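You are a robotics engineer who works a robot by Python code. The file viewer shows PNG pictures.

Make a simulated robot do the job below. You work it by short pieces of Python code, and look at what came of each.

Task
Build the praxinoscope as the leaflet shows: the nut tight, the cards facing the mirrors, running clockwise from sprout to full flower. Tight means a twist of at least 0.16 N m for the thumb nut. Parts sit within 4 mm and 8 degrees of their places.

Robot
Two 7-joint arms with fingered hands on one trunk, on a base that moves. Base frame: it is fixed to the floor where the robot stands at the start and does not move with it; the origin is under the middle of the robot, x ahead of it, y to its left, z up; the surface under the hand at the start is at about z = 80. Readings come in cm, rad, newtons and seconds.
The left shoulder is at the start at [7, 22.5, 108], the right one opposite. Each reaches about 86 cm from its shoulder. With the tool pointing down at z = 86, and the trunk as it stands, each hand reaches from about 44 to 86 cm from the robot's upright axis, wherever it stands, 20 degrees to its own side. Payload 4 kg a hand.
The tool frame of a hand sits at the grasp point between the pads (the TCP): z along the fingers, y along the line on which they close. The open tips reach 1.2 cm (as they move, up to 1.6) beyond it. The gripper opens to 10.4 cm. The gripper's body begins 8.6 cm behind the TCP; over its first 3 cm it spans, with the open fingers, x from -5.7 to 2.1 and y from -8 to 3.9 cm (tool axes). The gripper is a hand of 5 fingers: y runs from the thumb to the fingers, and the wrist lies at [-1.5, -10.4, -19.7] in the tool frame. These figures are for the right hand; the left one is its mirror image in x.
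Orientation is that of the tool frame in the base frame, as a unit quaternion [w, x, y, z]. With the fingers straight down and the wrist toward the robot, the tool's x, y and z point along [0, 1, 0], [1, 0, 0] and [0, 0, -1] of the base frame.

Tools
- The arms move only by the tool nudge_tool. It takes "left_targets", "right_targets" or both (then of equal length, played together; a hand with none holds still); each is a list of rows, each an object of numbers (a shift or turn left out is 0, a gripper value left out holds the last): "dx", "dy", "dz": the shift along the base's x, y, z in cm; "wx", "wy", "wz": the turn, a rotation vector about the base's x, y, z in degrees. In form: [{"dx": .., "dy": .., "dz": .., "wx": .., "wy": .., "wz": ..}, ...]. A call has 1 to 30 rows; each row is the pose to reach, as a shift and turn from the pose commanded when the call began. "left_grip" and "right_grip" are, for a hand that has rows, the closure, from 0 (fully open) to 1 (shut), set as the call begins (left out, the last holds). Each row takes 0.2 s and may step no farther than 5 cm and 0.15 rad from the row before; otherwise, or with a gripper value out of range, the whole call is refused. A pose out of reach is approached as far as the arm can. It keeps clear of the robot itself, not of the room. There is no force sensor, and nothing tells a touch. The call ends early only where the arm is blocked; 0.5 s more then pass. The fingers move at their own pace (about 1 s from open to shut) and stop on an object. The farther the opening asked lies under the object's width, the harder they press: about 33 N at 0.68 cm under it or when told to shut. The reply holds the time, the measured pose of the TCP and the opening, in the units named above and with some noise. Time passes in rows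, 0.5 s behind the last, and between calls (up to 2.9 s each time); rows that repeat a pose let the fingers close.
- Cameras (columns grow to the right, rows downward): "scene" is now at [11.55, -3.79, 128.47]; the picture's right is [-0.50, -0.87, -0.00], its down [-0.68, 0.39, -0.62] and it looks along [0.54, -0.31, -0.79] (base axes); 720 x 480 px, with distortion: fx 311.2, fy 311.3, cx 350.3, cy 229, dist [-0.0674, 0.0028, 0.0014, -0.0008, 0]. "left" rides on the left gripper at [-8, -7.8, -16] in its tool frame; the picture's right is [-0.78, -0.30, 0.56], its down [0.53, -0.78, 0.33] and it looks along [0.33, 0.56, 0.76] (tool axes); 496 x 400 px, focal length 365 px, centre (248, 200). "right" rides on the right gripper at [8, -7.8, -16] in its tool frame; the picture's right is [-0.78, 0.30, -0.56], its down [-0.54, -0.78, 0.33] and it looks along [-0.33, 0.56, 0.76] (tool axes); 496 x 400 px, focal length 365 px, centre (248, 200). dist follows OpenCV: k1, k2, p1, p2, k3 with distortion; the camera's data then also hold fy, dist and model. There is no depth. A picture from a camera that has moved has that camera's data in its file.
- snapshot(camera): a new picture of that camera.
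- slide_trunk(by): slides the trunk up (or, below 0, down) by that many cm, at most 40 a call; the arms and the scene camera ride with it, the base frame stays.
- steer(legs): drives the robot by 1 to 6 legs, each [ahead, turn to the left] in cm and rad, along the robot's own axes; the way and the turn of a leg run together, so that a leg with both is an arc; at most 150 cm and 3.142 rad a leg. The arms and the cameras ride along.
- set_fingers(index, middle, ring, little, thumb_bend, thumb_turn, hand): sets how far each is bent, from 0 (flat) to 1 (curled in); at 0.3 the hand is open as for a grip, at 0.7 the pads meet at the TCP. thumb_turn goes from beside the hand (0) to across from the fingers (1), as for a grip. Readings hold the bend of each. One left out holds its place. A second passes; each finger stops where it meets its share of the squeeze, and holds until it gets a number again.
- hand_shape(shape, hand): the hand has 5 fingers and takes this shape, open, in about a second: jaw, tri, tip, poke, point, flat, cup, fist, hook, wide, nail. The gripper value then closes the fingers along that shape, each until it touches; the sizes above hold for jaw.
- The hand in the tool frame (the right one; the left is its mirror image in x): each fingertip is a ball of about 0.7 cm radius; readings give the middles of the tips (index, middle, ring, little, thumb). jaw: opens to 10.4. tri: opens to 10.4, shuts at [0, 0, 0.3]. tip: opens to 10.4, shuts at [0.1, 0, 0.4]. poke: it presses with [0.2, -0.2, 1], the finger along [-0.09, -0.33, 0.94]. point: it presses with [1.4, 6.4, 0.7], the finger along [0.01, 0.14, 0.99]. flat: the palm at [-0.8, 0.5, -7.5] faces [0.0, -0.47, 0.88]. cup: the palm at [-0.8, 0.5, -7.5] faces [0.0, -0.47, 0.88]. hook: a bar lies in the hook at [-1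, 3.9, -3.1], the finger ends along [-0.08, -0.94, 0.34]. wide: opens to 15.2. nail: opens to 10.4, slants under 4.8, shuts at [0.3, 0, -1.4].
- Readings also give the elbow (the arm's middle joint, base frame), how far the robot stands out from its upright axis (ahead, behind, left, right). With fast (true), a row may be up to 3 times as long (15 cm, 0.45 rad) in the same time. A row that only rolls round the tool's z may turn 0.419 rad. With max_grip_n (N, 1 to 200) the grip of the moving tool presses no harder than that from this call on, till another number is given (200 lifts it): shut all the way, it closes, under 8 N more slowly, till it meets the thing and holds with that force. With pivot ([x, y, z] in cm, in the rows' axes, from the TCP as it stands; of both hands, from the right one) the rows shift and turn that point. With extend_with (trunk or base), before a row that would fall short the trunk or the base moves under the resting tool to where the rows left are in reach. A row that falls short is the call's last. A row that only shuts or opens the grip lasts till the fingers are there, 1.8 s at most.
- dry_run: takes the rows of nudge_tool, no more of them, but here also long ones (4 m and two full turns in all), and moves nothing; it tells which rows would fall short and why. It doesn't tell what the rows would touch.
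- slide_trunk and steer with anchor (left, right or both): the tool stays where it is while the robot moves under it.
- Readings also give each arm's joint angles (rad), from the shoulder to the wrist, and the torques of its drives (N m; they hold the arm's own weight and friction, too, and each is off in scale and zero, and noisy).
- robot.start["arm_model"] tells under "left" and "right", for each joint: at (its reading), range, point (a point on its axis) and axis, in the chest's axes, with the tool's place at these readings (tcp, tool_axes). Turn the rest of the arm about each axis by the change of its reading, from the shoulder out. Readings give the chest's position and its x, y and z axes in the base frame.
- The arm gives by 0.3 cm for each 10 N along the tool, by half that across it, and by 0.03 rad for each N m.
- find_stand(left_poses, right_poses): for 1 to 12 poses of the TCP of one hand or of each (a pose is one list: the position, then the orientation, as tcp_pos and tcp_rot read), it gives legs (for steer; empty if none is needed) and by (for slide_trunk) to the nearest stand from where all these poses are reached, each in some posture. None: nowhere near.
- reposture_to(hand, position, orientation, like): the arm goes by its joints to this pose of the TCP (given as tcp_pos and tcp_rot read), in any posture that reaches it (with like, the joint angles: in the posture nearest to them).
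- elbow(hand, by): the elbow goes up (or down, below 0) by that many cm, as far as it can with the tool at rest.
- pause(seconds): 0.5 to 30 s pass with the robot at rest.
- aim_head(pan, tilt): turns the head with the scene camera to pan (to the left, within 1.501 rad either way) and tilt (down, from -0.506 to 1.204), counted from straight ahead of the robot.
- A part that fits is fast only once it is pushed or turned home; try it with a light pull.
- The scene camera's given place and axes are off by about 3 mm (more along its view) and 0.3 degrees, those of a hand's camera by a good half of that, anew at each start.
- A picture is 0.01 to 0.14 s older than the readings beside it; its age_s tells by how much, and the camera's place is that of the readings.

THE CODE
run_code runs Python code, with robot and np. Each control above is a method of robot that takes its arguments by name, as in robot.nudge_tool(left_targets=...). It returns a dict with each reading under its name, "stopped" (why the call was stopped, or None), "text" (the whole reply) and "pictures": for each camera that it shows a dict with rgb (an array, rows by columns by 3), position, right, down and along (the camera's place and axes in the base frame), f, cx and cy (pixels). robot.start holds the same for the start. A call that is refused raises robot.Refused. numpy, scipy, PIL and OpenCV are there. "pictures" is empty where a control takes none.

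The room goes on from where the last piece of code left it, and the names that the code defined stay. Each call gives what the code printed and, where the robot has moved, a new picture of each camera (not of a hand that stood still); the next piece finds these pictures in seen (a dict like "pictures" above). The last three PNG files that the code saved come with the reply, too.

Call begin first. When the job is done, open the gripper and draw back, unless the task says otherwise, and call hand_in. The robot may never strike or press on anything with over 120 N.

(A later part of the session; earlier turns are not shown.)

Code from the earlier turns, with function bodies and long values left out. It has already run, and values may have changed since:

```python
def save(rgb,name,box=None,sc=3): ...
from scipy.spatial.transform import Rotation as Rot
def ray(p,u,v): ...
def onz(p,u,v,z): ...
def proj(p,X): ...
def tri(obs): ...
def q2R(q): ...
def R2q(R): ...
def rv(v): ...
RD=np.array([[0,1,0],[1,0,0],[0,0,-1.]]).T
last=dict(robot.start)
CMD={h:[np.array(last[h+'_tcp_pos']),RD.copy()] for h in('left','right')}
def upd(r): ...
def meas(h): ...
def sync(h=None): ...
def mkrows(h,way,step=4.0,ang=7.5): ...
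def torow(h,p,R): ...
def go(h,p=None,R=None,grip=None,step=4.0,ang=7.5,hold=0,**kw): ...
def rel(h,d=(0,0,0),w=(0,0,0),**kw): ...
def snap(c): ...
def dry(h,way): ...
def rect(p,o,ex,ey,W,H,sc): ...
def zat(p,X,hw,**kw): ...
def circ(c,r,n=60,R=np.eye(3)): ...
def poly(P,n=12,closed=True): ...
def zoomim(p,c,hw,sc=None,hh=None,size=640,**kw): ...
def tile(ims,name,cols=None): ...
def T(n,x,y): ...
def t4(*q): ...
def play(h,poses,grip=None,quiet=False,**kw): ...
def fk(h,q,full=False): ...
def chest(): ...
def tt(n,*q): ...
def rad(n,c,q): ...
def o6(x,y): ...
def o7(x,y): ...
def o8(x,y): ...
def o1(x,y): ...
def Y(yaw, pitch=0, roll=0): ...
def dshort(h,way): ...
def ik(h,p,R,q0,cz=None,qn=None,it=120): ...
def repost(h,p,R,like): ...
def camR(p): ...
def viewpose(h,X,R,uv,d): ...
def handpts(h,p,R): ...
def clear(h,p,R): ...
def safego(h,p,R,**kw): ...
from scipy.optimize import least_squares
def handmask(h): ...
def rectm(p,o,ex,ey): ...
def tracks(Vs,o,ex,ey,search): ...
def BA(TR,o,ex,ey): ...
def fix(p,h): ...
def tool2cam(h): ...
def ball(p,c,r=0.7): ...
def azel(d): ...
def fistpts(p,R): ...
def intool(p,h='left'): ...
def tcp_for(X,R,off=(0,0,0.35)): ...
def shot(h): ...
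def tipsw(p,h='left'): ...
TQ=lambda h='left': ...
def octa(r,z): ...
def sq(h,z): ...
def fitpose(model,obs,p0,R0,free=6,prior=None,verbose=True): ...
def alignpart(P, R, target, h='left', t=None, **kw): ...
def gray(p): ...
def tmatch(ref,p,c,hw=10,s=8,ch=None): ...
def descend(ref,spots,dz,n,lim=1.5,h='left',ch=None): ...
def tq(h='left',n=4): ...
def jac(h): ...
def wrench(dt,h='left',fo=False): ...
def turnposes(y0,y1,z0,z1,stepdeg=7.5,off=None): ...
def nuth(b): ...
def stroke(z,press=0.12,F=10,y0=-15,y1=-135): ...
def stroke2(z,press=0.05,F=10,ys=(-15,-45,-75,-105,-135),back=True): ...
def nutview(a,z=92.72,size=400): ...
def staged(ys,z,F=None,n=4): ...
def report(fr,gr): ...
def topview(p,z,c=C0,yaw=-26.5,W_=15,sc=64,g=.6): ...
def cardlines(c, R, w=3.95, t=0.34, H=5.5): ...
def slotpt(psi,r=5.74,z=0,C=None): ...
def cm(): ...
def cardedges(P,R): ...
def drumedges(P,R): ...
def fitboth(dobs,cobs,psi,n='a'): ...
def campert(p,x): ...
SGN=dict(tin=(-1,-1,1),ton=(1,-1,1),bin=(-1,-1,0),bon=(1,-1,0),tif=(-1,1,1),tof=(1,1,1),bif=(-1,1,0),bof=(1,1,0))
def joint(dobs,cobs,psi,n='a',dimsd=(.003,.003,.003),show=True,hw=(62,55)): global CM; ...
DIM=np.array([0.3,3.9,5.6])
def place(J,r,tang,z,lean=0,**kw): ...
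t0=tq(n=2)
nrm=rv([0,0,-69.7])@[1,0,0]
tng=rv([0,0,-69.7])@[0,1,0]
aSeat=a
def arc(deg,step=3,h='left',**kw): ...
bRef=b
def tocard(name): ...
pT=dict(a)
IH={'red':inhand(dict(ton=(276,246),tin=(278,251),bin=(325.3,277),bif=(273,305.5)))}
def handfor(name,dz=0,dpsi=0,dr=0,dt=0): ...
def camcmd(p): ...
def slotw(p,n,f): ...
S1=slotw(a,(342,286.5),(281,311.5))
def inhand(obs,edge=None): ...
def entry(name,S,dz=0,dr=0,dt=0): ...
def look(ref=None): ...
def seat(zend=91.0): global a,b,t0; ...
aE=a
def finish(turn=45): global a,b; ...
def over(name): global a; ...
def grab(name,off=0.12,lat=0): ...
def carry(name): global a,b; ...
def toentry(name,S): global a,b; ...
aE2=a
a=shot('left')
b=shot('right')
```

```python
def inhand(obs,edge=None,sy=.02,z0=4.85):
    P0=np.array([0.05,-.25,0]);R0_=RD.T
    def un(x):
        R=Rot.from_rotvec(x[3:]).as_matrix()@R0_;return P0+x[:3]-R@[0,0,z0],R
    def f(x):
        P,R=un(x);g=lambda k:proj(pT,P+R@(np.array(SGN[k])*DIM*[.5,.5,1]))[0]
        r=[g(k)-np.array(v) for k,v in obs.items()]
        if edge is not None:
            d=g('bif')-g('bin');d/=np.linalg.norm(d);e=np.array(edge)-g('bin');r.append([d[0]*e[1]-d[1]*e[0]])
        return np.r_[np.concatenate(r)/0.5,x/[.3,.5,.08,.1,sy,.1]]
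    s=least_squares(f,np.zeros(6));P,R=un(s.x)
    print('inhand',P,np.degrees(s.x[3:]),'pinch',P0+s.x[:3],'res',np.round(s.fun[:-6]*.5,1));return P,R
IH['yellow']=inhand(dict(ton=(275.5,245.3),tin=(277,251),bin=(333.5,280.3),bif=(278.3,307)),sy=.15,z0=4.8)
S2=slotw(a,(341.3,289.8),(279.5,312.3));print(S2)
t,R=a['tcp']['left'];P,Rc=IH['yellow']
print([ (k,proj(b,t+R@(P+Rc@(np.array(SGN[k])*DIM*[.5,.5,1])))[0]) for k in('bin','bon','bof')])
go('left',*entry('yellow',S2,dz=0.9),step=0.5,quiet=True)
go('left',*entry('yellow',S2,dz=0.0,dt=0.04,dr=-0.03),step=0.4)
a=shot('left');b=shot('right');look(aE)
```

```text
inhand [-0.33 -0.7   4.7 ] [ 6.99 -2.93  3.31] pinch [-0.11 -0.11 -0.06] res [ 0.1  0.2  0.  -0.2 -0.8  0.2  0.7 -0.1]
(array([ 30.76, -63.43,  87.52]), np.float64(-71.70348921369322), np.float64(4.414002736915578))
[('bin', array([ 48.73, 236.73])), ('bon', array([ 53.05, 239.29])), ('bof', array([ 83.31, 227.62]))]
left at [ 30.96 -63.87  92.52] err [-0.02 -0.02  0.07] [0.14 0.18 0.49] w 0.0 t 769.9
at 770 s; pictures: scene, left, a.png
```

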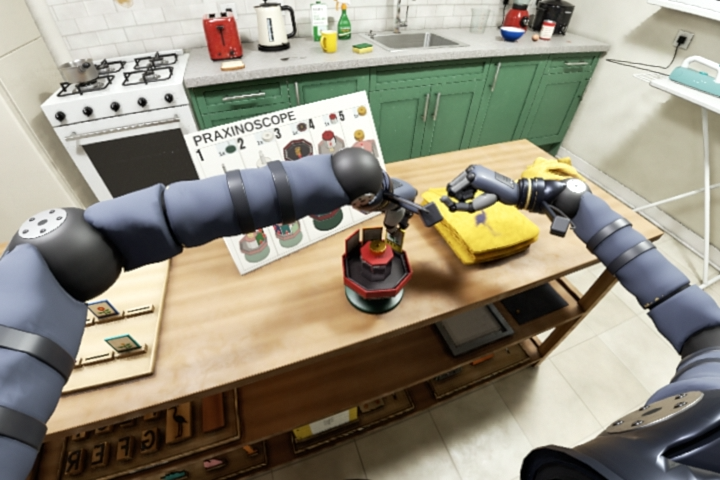

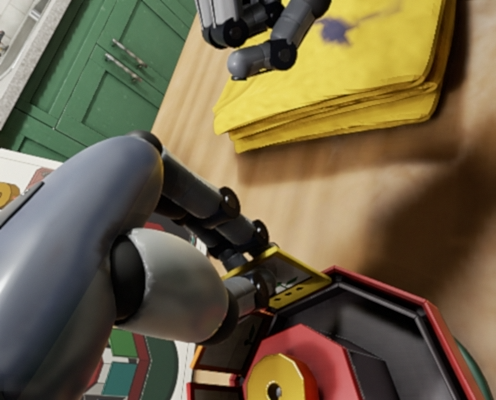

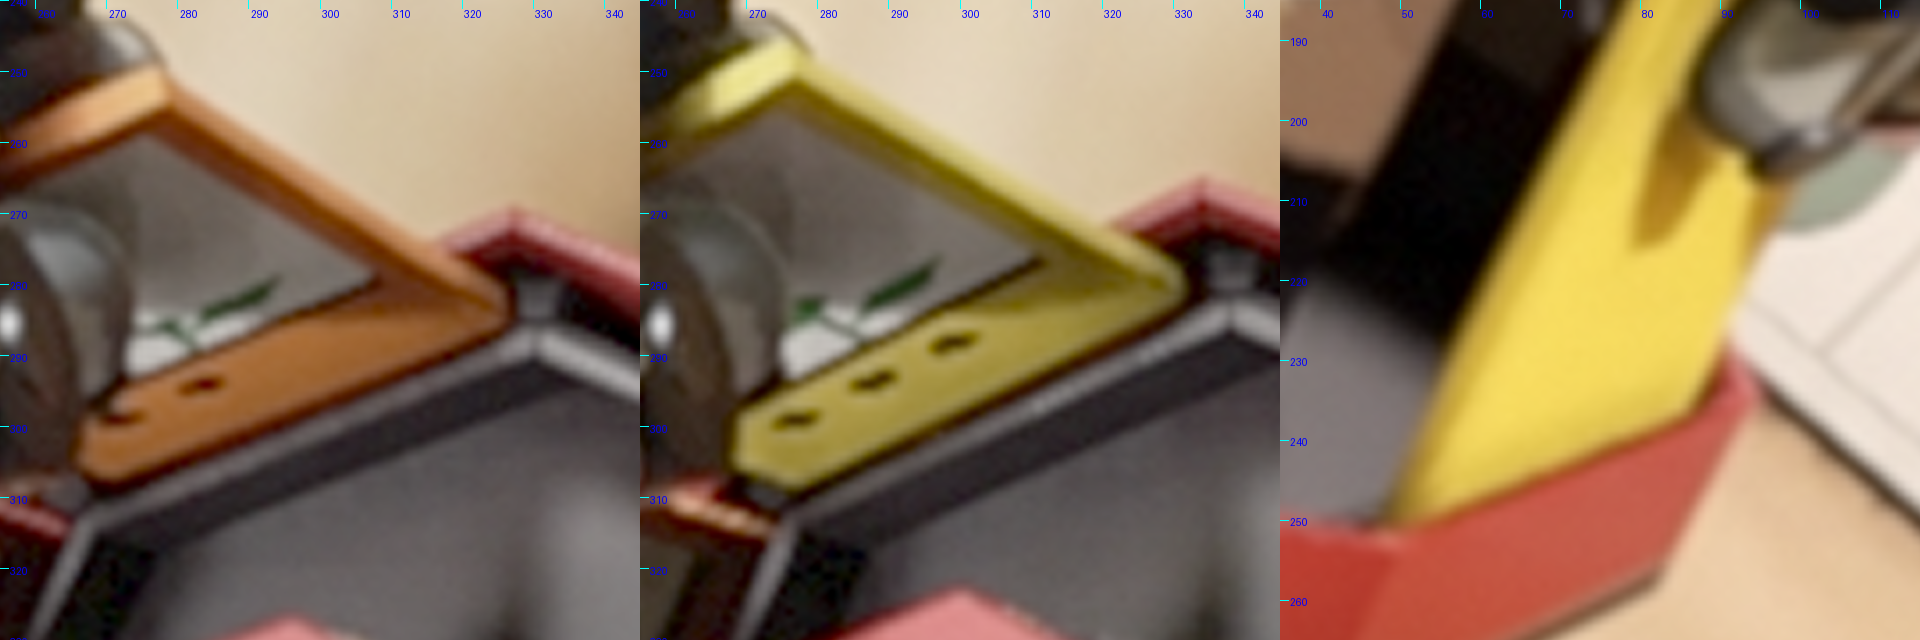

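```python
def feel(n=5,dz=0.13):
    global a,b,t0
    t0=tq(n=3);ref=shot('left');ok=True;ims=[]
    for i in range(n):
        rel('left',(0,0,-dz),step=0.15,quiet=True);F=wrench(tq(n=2)-t0,fo=True);p=shot('left');d,m=tmatch(ref,p,(277,253));d2,m=tmatch(ref,p,(290,284),hw=6,s=5)
        print(round(CMD['left'][0][2],2),meas('left')[0]-CMD['left'][0],F,d,d2);ims.append(zoomim(p,(302,290),42,hh=28,gain=.55))
        if F[2]>1.2 or np.linalg.norm(d)>1.6: print('stop');ok=False;break
    a=shot('left');b=shot('right');tile(ims,'c.png',3);return ok
rel('left',-tng*0.04,quiet=True)
feel()
```

```text
92.32 [-0.12 -0.02  0.2 ] [-0.14  0.41  0.57] [0.09 0.02] [0.09 0.15]
92.19 [-0.05  0.05  0.14] [-0.3   0.56  1.03] [ 0.29 -0.01] [-1.    0.71]
92.06 [0.1  0.02 0.04] [-0.28 -0.03  1.81] [ 0.9  -0.77] [-1.65 -0.02]
stop
at 777 s; pictures: scene, left, c.png
```

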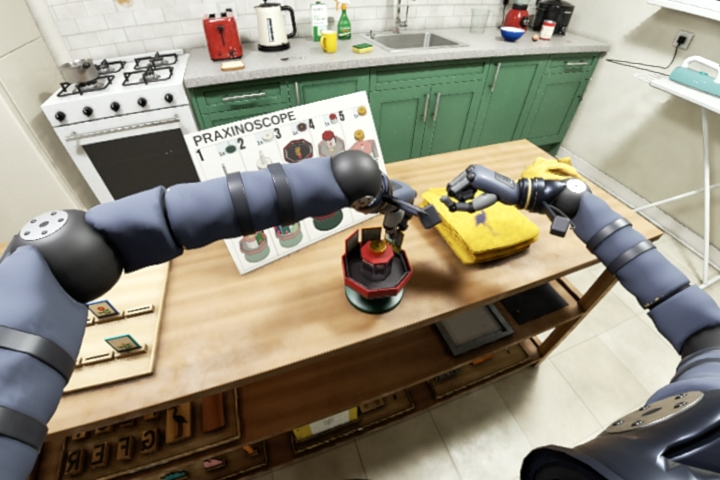

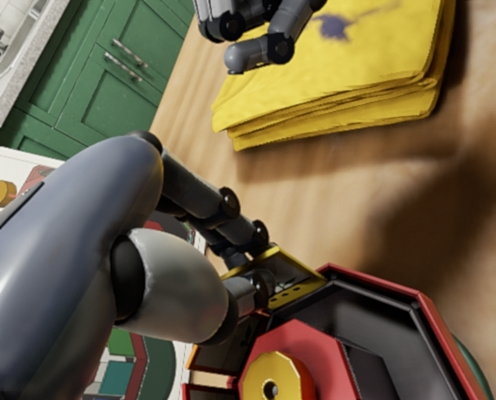

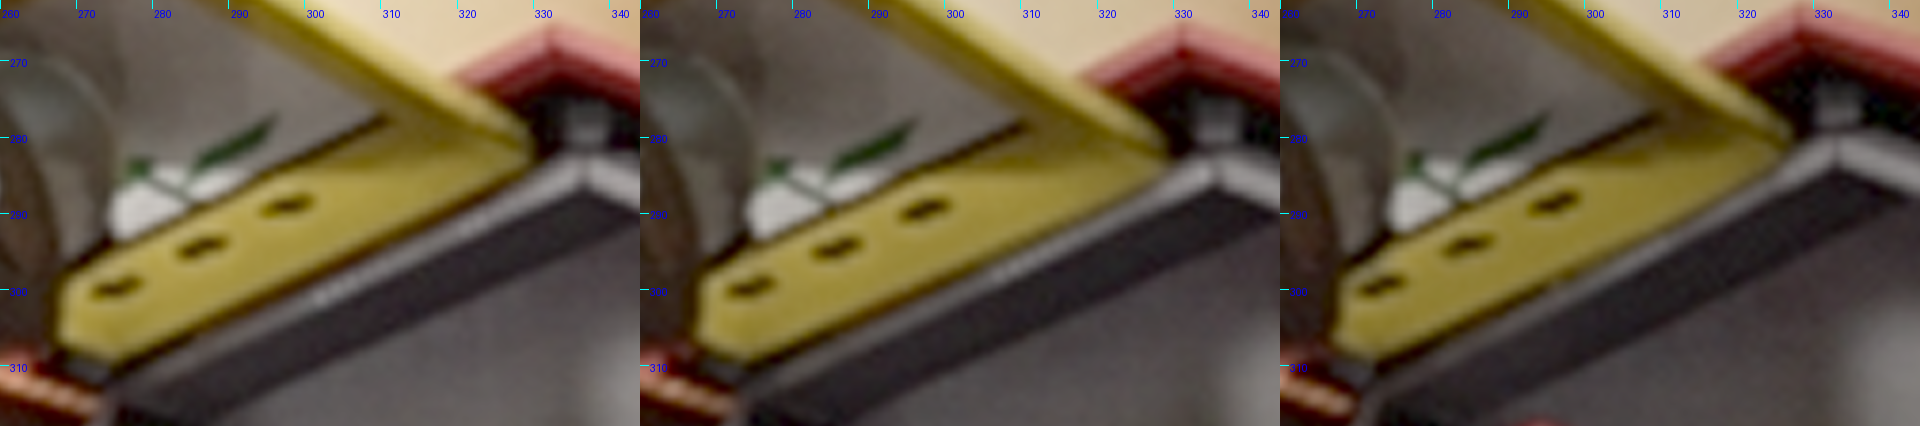

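```python
rel('left',(0,0,0.25),quiet=True);p1=shot('left')
rel('left',-tng*0.17,quiet=True);p2=shot('left')
tile([zoomim(p,(302,290),42,hh=28,gain=.55,size=900) for p in (p1,p2)],'a.png',2)
```

```text
at 778 s; pictures: scene, a.png
```

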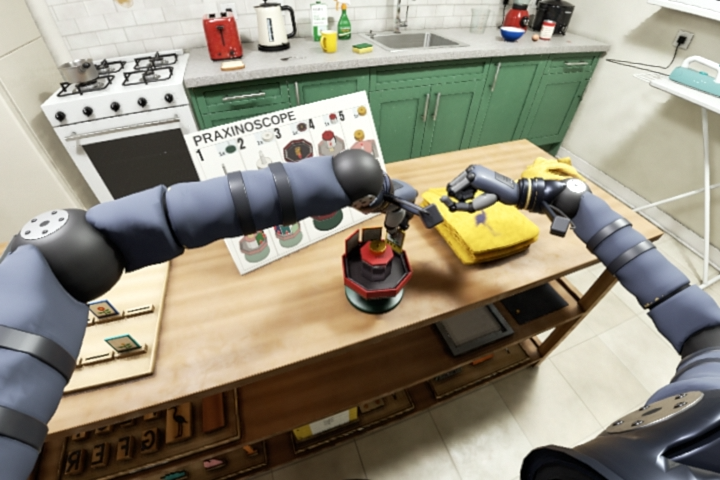

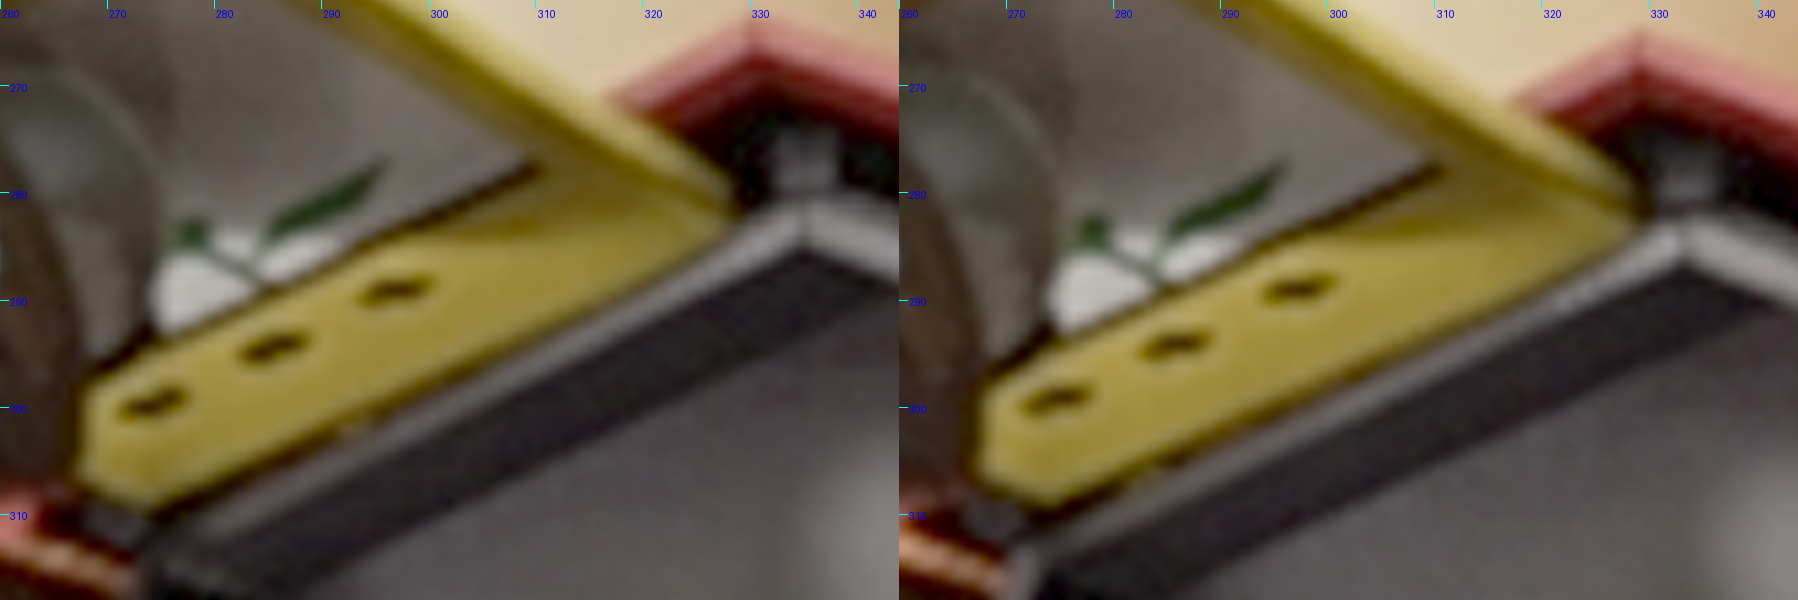

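```python
rel('left',-tng*0.05,quiet=True)
feel(4)
```

```text
92.18 [ 0.18 -0.   -0.08] [ 0.14 -0.23 -0.4 ] [ 0.04 -0.  ] [-0.03  0.01]
92.05 [-0.   -0.03 -0.14] [-0.14  0.71  0.8 ] [-0.29  0.65] [0.03 0.04]
91.92 [-0.09 -0.14  0.  ] [0.09 0.27 0.61] [0.43 0.43] [0.4  0.32]
91.79 [ 0.06 -0.06  0.01] [-0.06  0.46  0.49] [0.5  0.43] [-0.2   0.66]
at 786 s; pictures: scene, left, c.png
```

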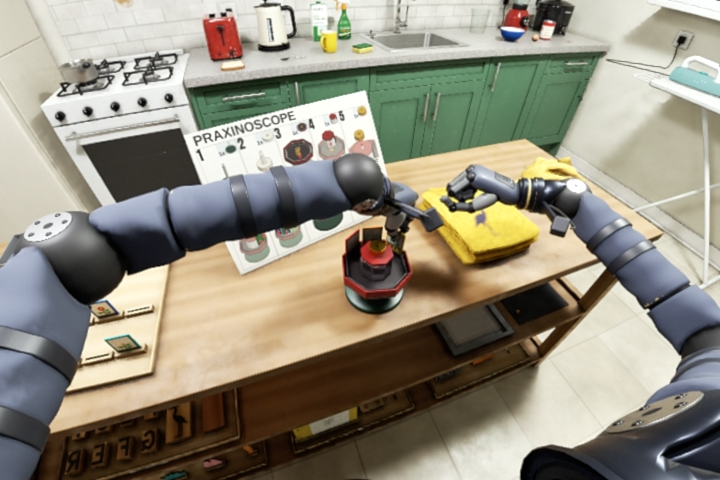

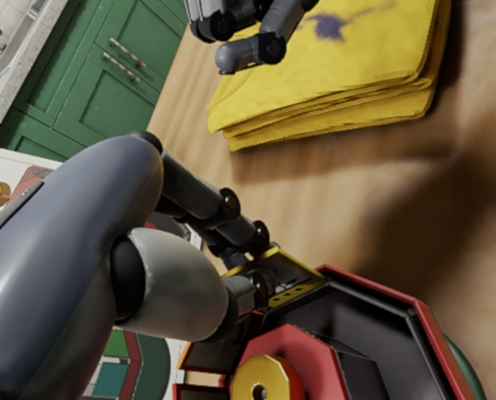

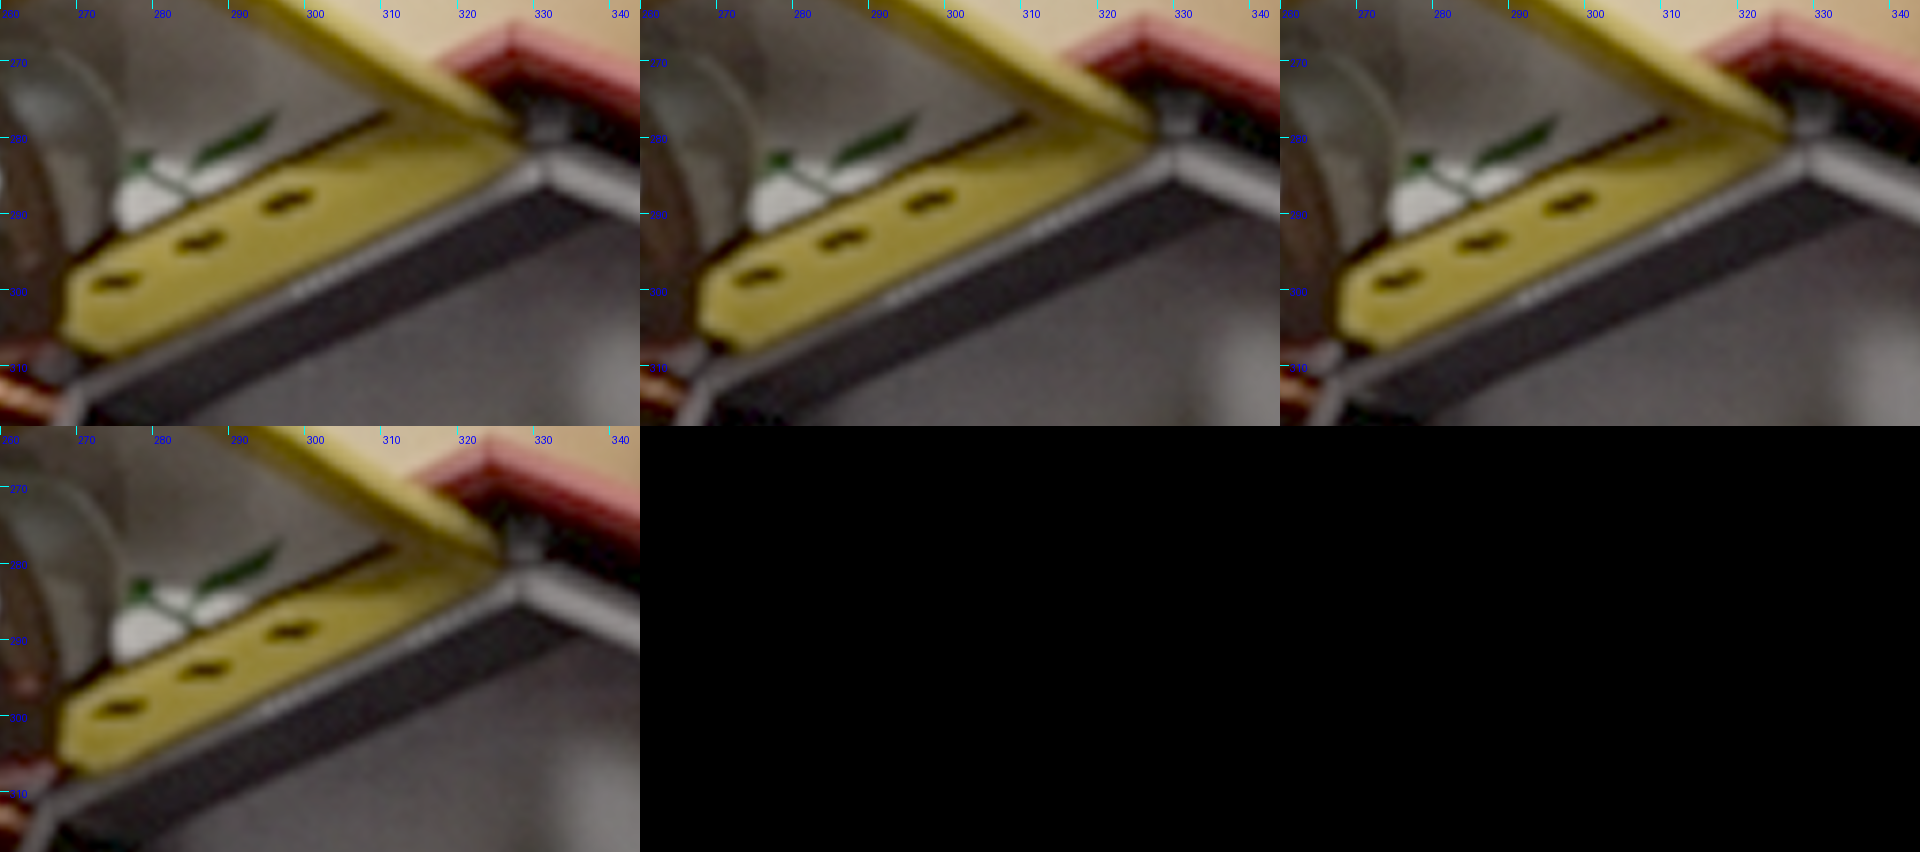

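```python
seat(90.8);look(aSeat)
```

```text
91.57 [-0.13  0.05  0.02] [-0.01  0.05  0.19] [0.22 0.21]
91.35 [ 0.1  -0.03  0.1 ] [ 0.25 -0.12  0.08] [-0.18  0.02]
91.05 [ 0.07 -0.02 -0.03] [ 0.08 -0.1   2.36] [-1.49  0.02]
stop
at 793 s; pictures: scene, left, a.png
```

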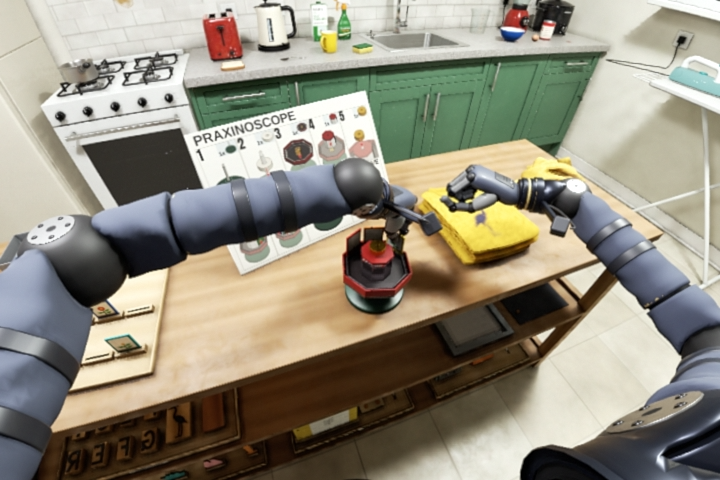

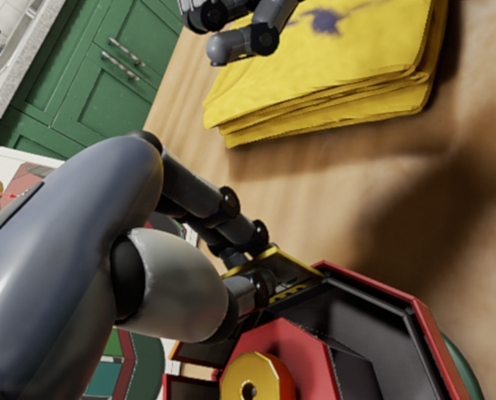

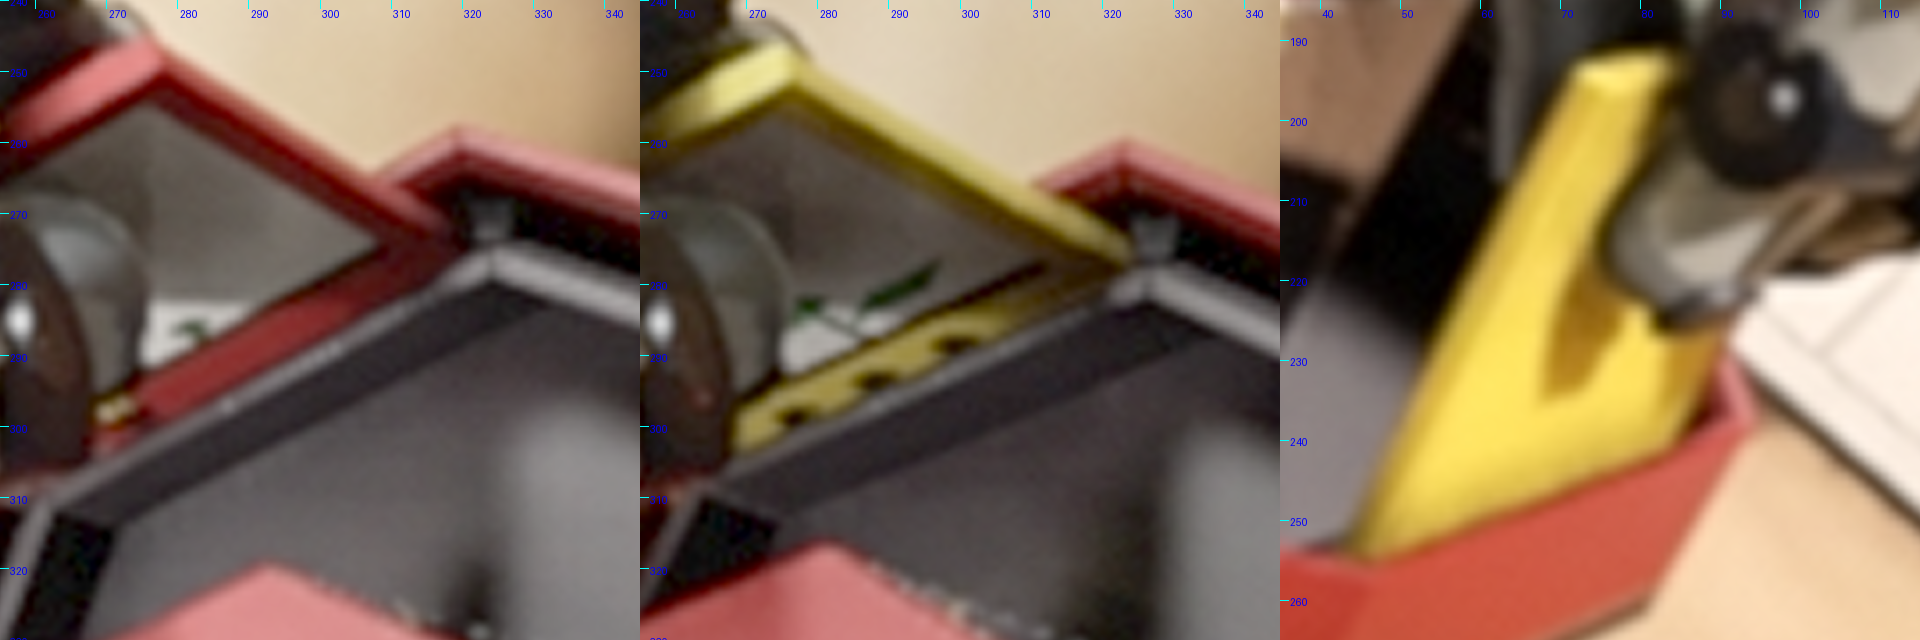

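```python
finish(46.2)
```

```text
left at [ 34.37 -60.79  93.46] err [0.12 0.06 0.11] [-0.16  0.2   0.35] w 1.27 t 800.8
rim vs ref (array([-1.52,  0.22]), 0.9859382510185242)
at 801 s; pictures: scene, left, a.png
```

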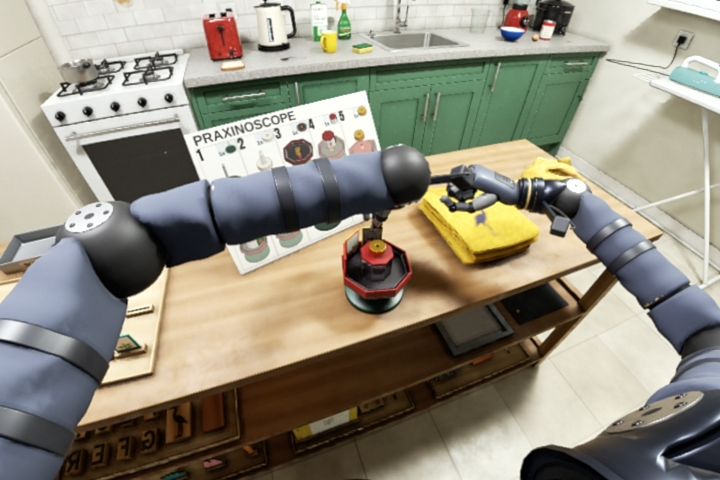

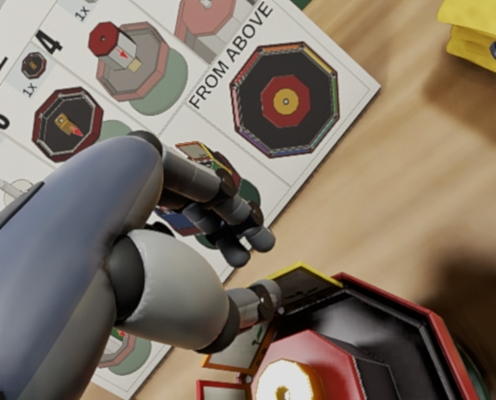

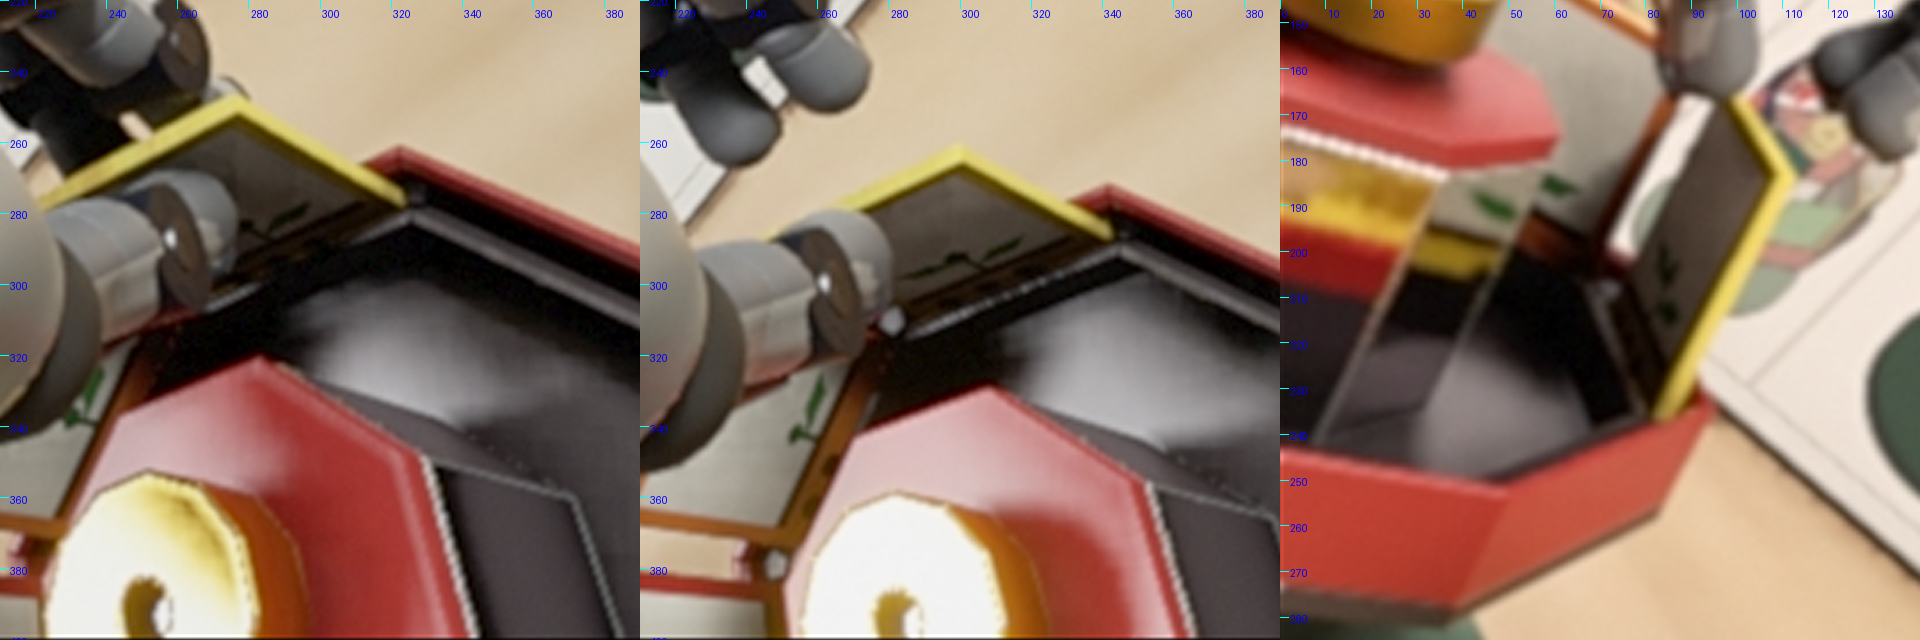

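```python
over('green')
```

```text
left at [43.42  2.52 88.84] err [-0.06 -0.06 -0.03] [0.09 0.07 0.05] w 2.05 t 807.3
at 807 s; pictures: scene, left, a.png
```

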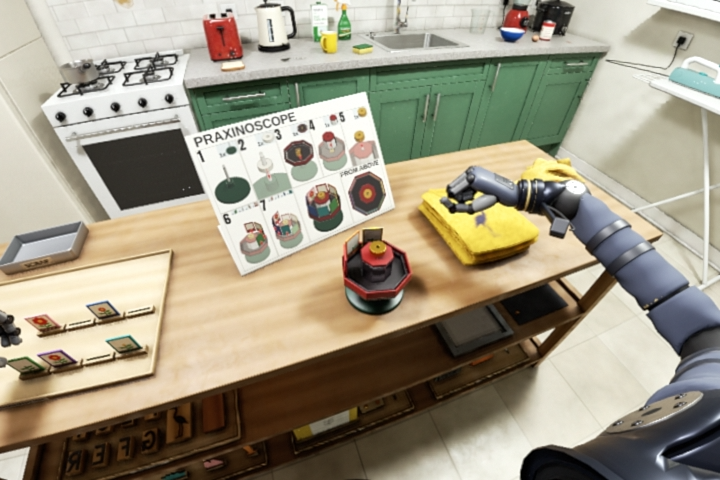

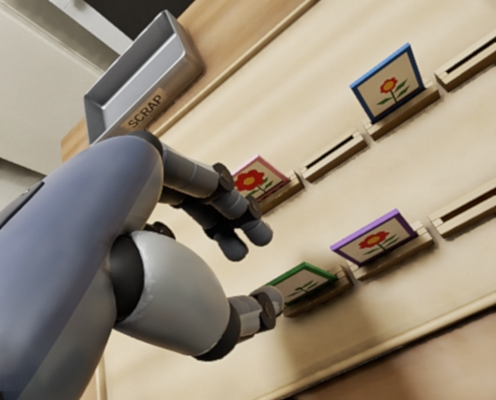

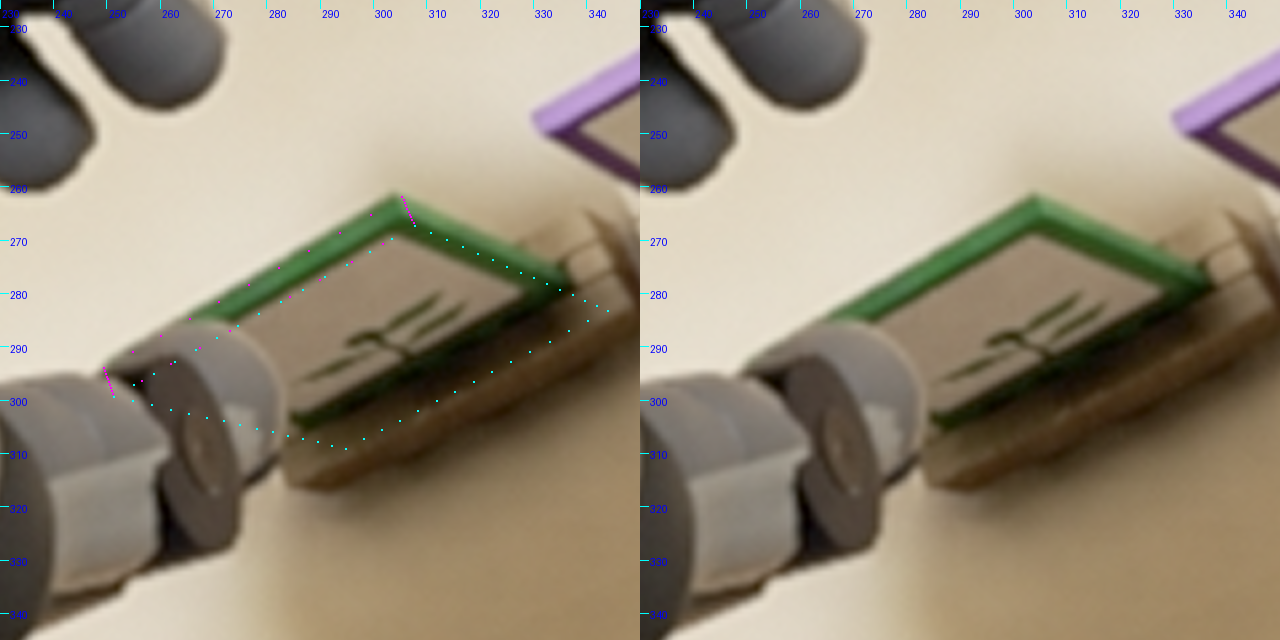

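```python
aG=grab('green',0.1,0.12)
if abs(CMD['left'][0][2]-91.2)<0.1:
    IH['green']=IH['orange']
    carry('green');print(tmatch(aG,a,(277,256)),tmatch(aG,a,(285,292),hw=6))
    tile([zoomim(aG,(300,280),45,gain=.6,size=900),zoomim(a,(320,290),65,gain=.6,size=1100)],'a.png',2)
```

```text
left at [43.53  2.81 85.63] err [0.12 0.08 0.03] [0.09 0.07 0.05] w 0.04 t 810.5
left at [43.42  2.78 91.12] err [ 0.01  0.05 -0.08] [0.09 0.07 0.05] w 0.05 t 812.7
[-0.89  0.51  0.42  0.94  0.62  0.33  0.01 -0.82  0.22]
(array([ 1.33, -0.25]), 0.8669541478157043) (array([0.23, 0.16]), 0.8736165761947632)
at 819 s; pictures: scene, left
```

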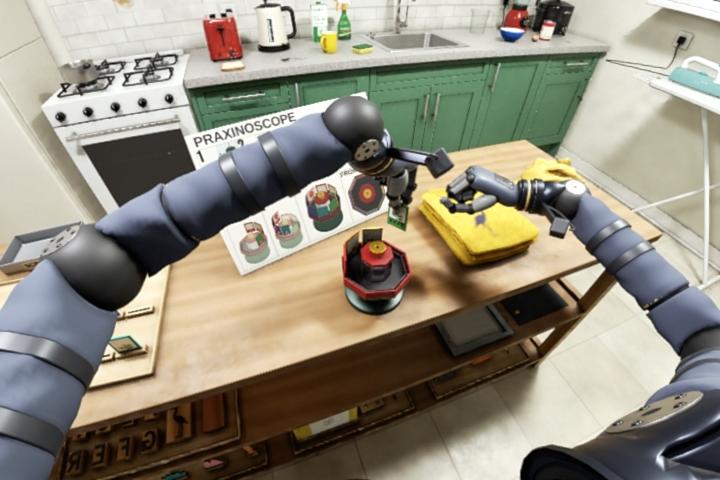

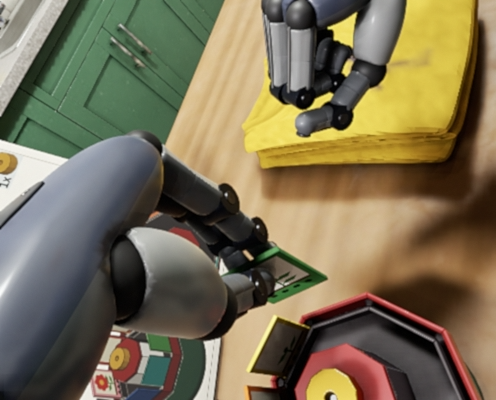

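```python
a=shot('left');b=shot('right')
print(last['left_elbow'],tmatch(bRef,b,(50,262),hw=14,s=14))
tile([zoomim(a,(320,290),65,gain=.6,size=1100)],'a.png',1)
```

```text
[28.85, -21.83, 109.06] (array([ 0.75, -1.07]), 0.892683744430542)
at 819 s; pictures: a.png
```

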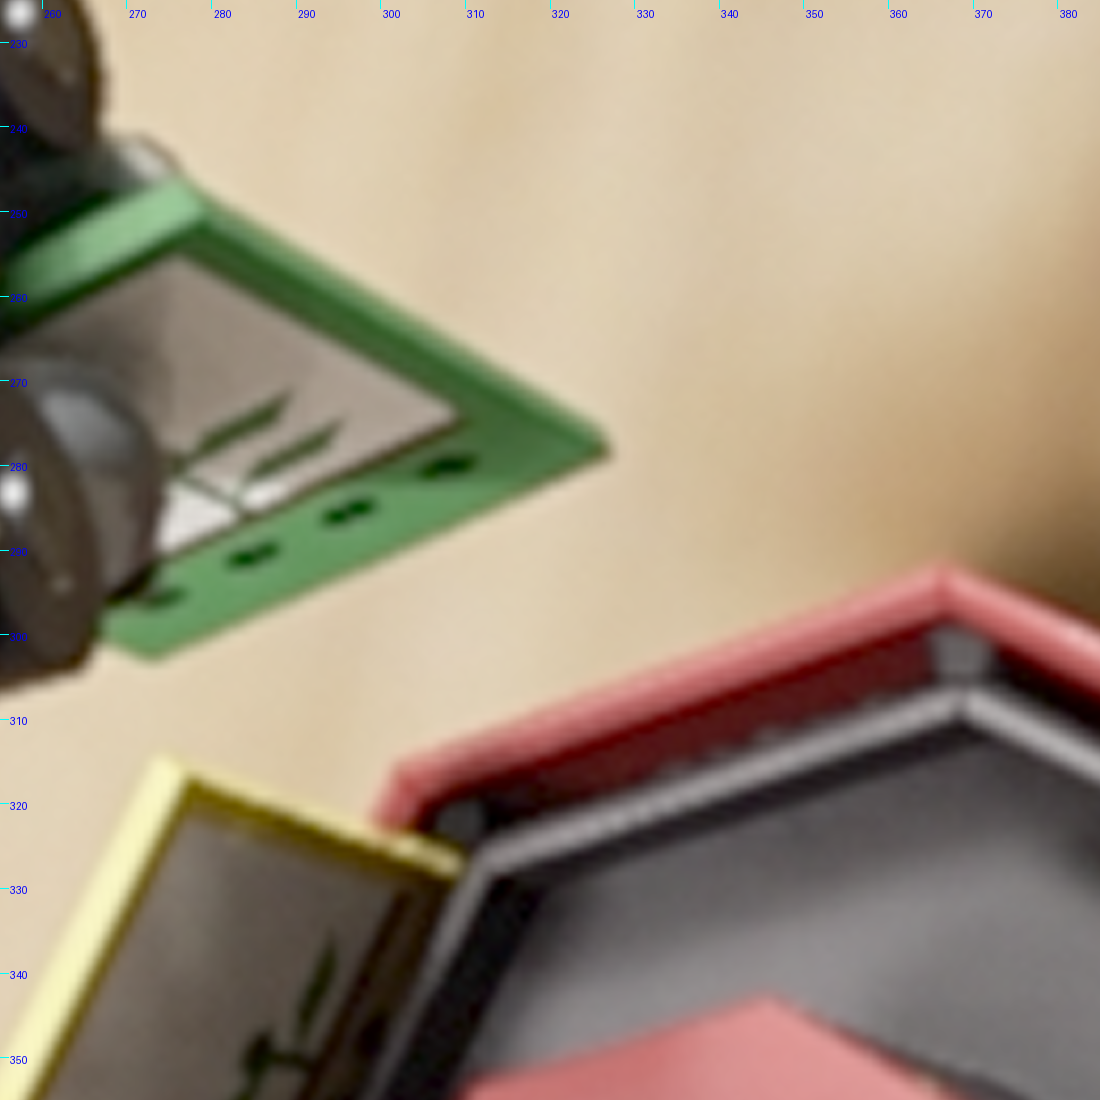

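```python
IH['green']=inhand(dict(ton=(277,245.3),tin=(279.5,250.7),bin=(327.7,278.7),bif=(273,303.3)))
S2=slotw(a,(368.6,308),(312.3,326.5));print(S2)
def toentry(name,S,**kw):
    global a,b
    go('left',*entry(name,S,dz=1.0,**kw),step=1.5,quiet=True)
    go('left',*entry(name,S,dz=0.3,**kw),step=0.35,quiet=True)
    go('left',*entry(name,S,dz=-0.05,**kw),step=0.15)
    a=shot('left');b=shot('right')
    tile([zoomim(p,(302,290),42,hh=28,gain=.55,size=900) for p in (aE,a)],'a.png',2)
toentry('green',S2)
```

```text
inhand [-0.03 -0.35  4.82] [4.33 0.36 3.93] pinch [-0.07  0.02 -0.01] res [ 0.5  0.  -0.5  0.  -0.2 -0.1  0.2  0. ]
(array([ 30.75, -63.51,  87.52]), np.float64(-71.80082712263247), np.float64(4.474474502655871))
left at [ 30.89 -63.7   92.61] err [0.03 0.15 0.13] [ 0.41 -0.02  0.3 ] w 0.04 t 822.5
at 822 s; pictures: scene, left, a.png
```

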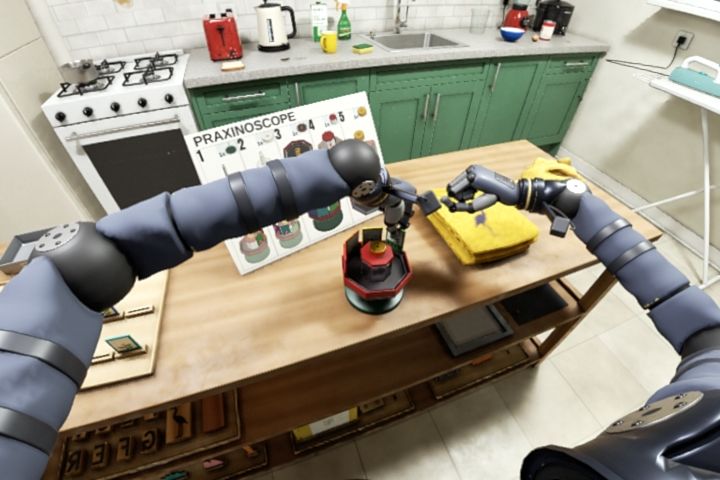

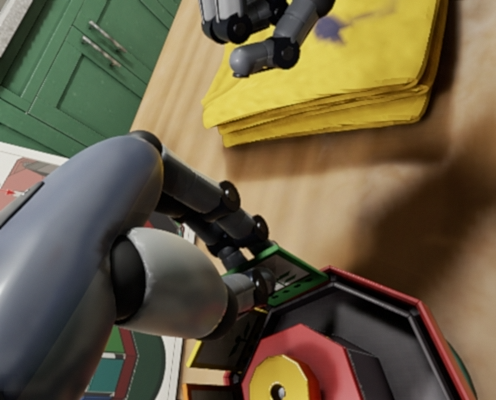

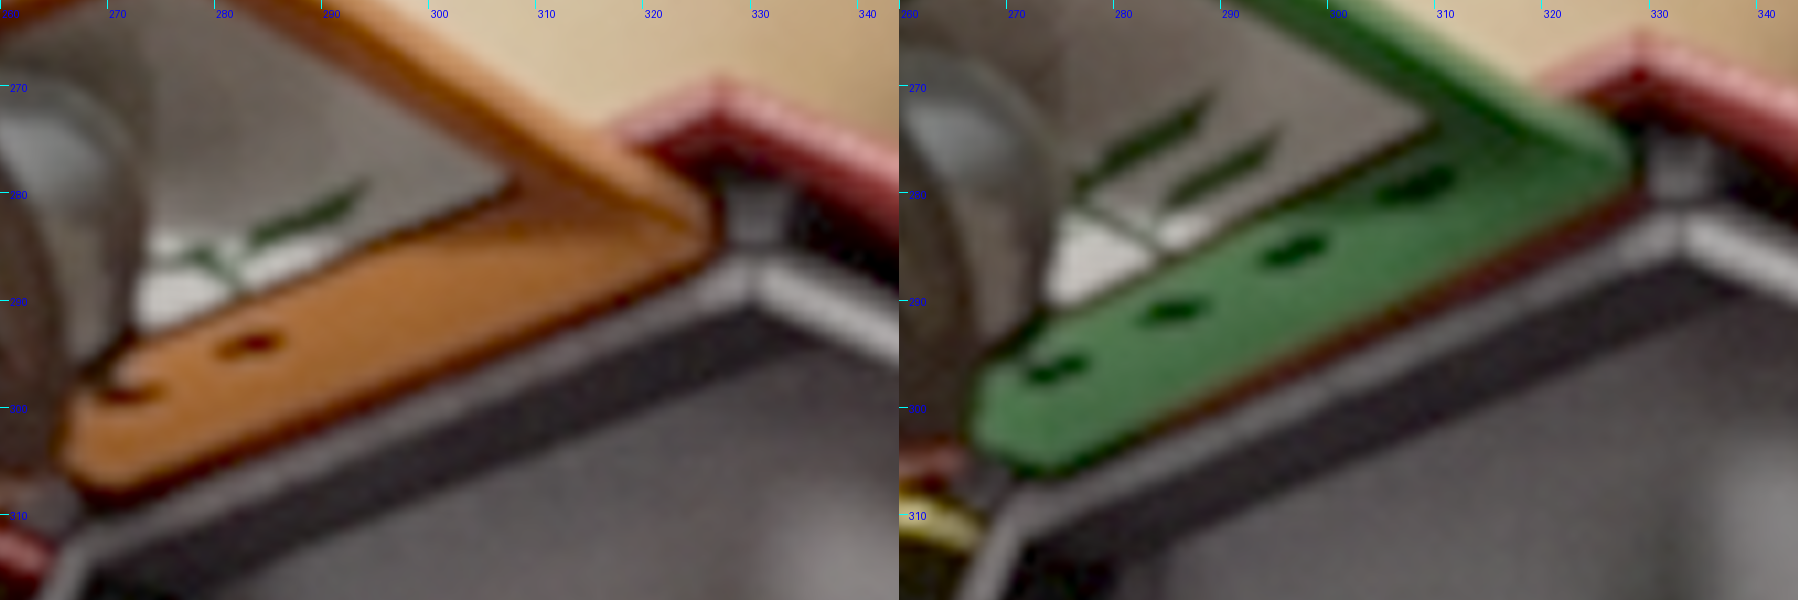

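```python
rel('left',tng*0.03,(0,0,-1.2),quiet=True)
feel(5)
```

```text
92.35 [-0.13  0.1  -0.09] [0.21 0.07 0.04] [1.07 1.12] [-0.78  0.94]
92.22 [ 0.12 -0.04 -0.04] [ 0.31  0.11 -0.13] [1.08 1.14] [-0.79  0.94]
92.09 [-0.07  0.04  0.04] [ 0.24 -0.21  0.01] [1.66 1.87] [0.64 0.04]
stop
at 829 s; pictures: scene, left, c.png
```

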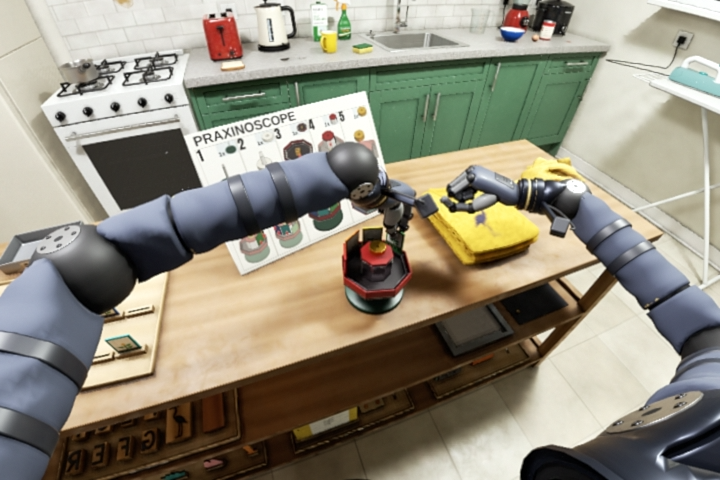

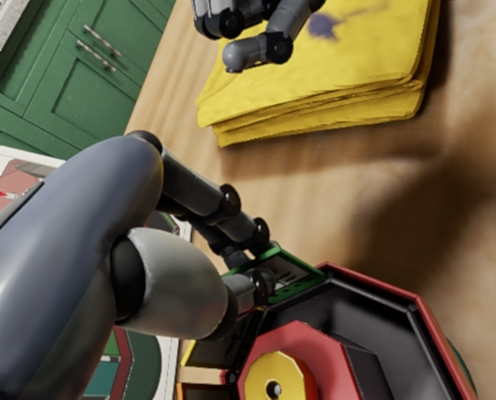

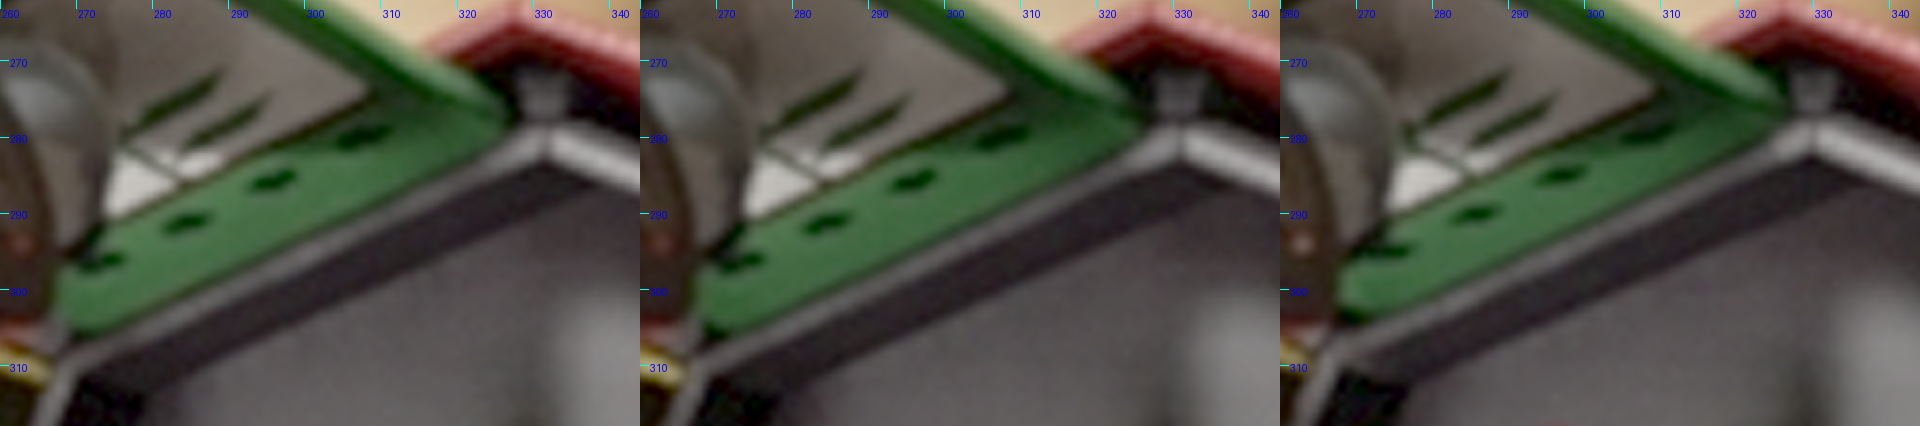

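```python
seat(90.9);look(aSeat)
```

```text
91.87 [ 0.01  0.11 -0.01] [-0.03  0.08  0.26] [-0.19  0.04]
91.65 [-0.04  0.09 -0.01] [-0.15  0.04  0.1 ] [-0.52  0.26]
91.35 [0.04 0.03 0.01] [ 0.14 -0.28 -0.53] [-0.44  0.16]
91.05 [-0.01  0.08  0.14] [-0.05  0.32  2.9 ] [-1.3  -0.18]
stop
at 837 s; pictures: scene, left, a.png
```

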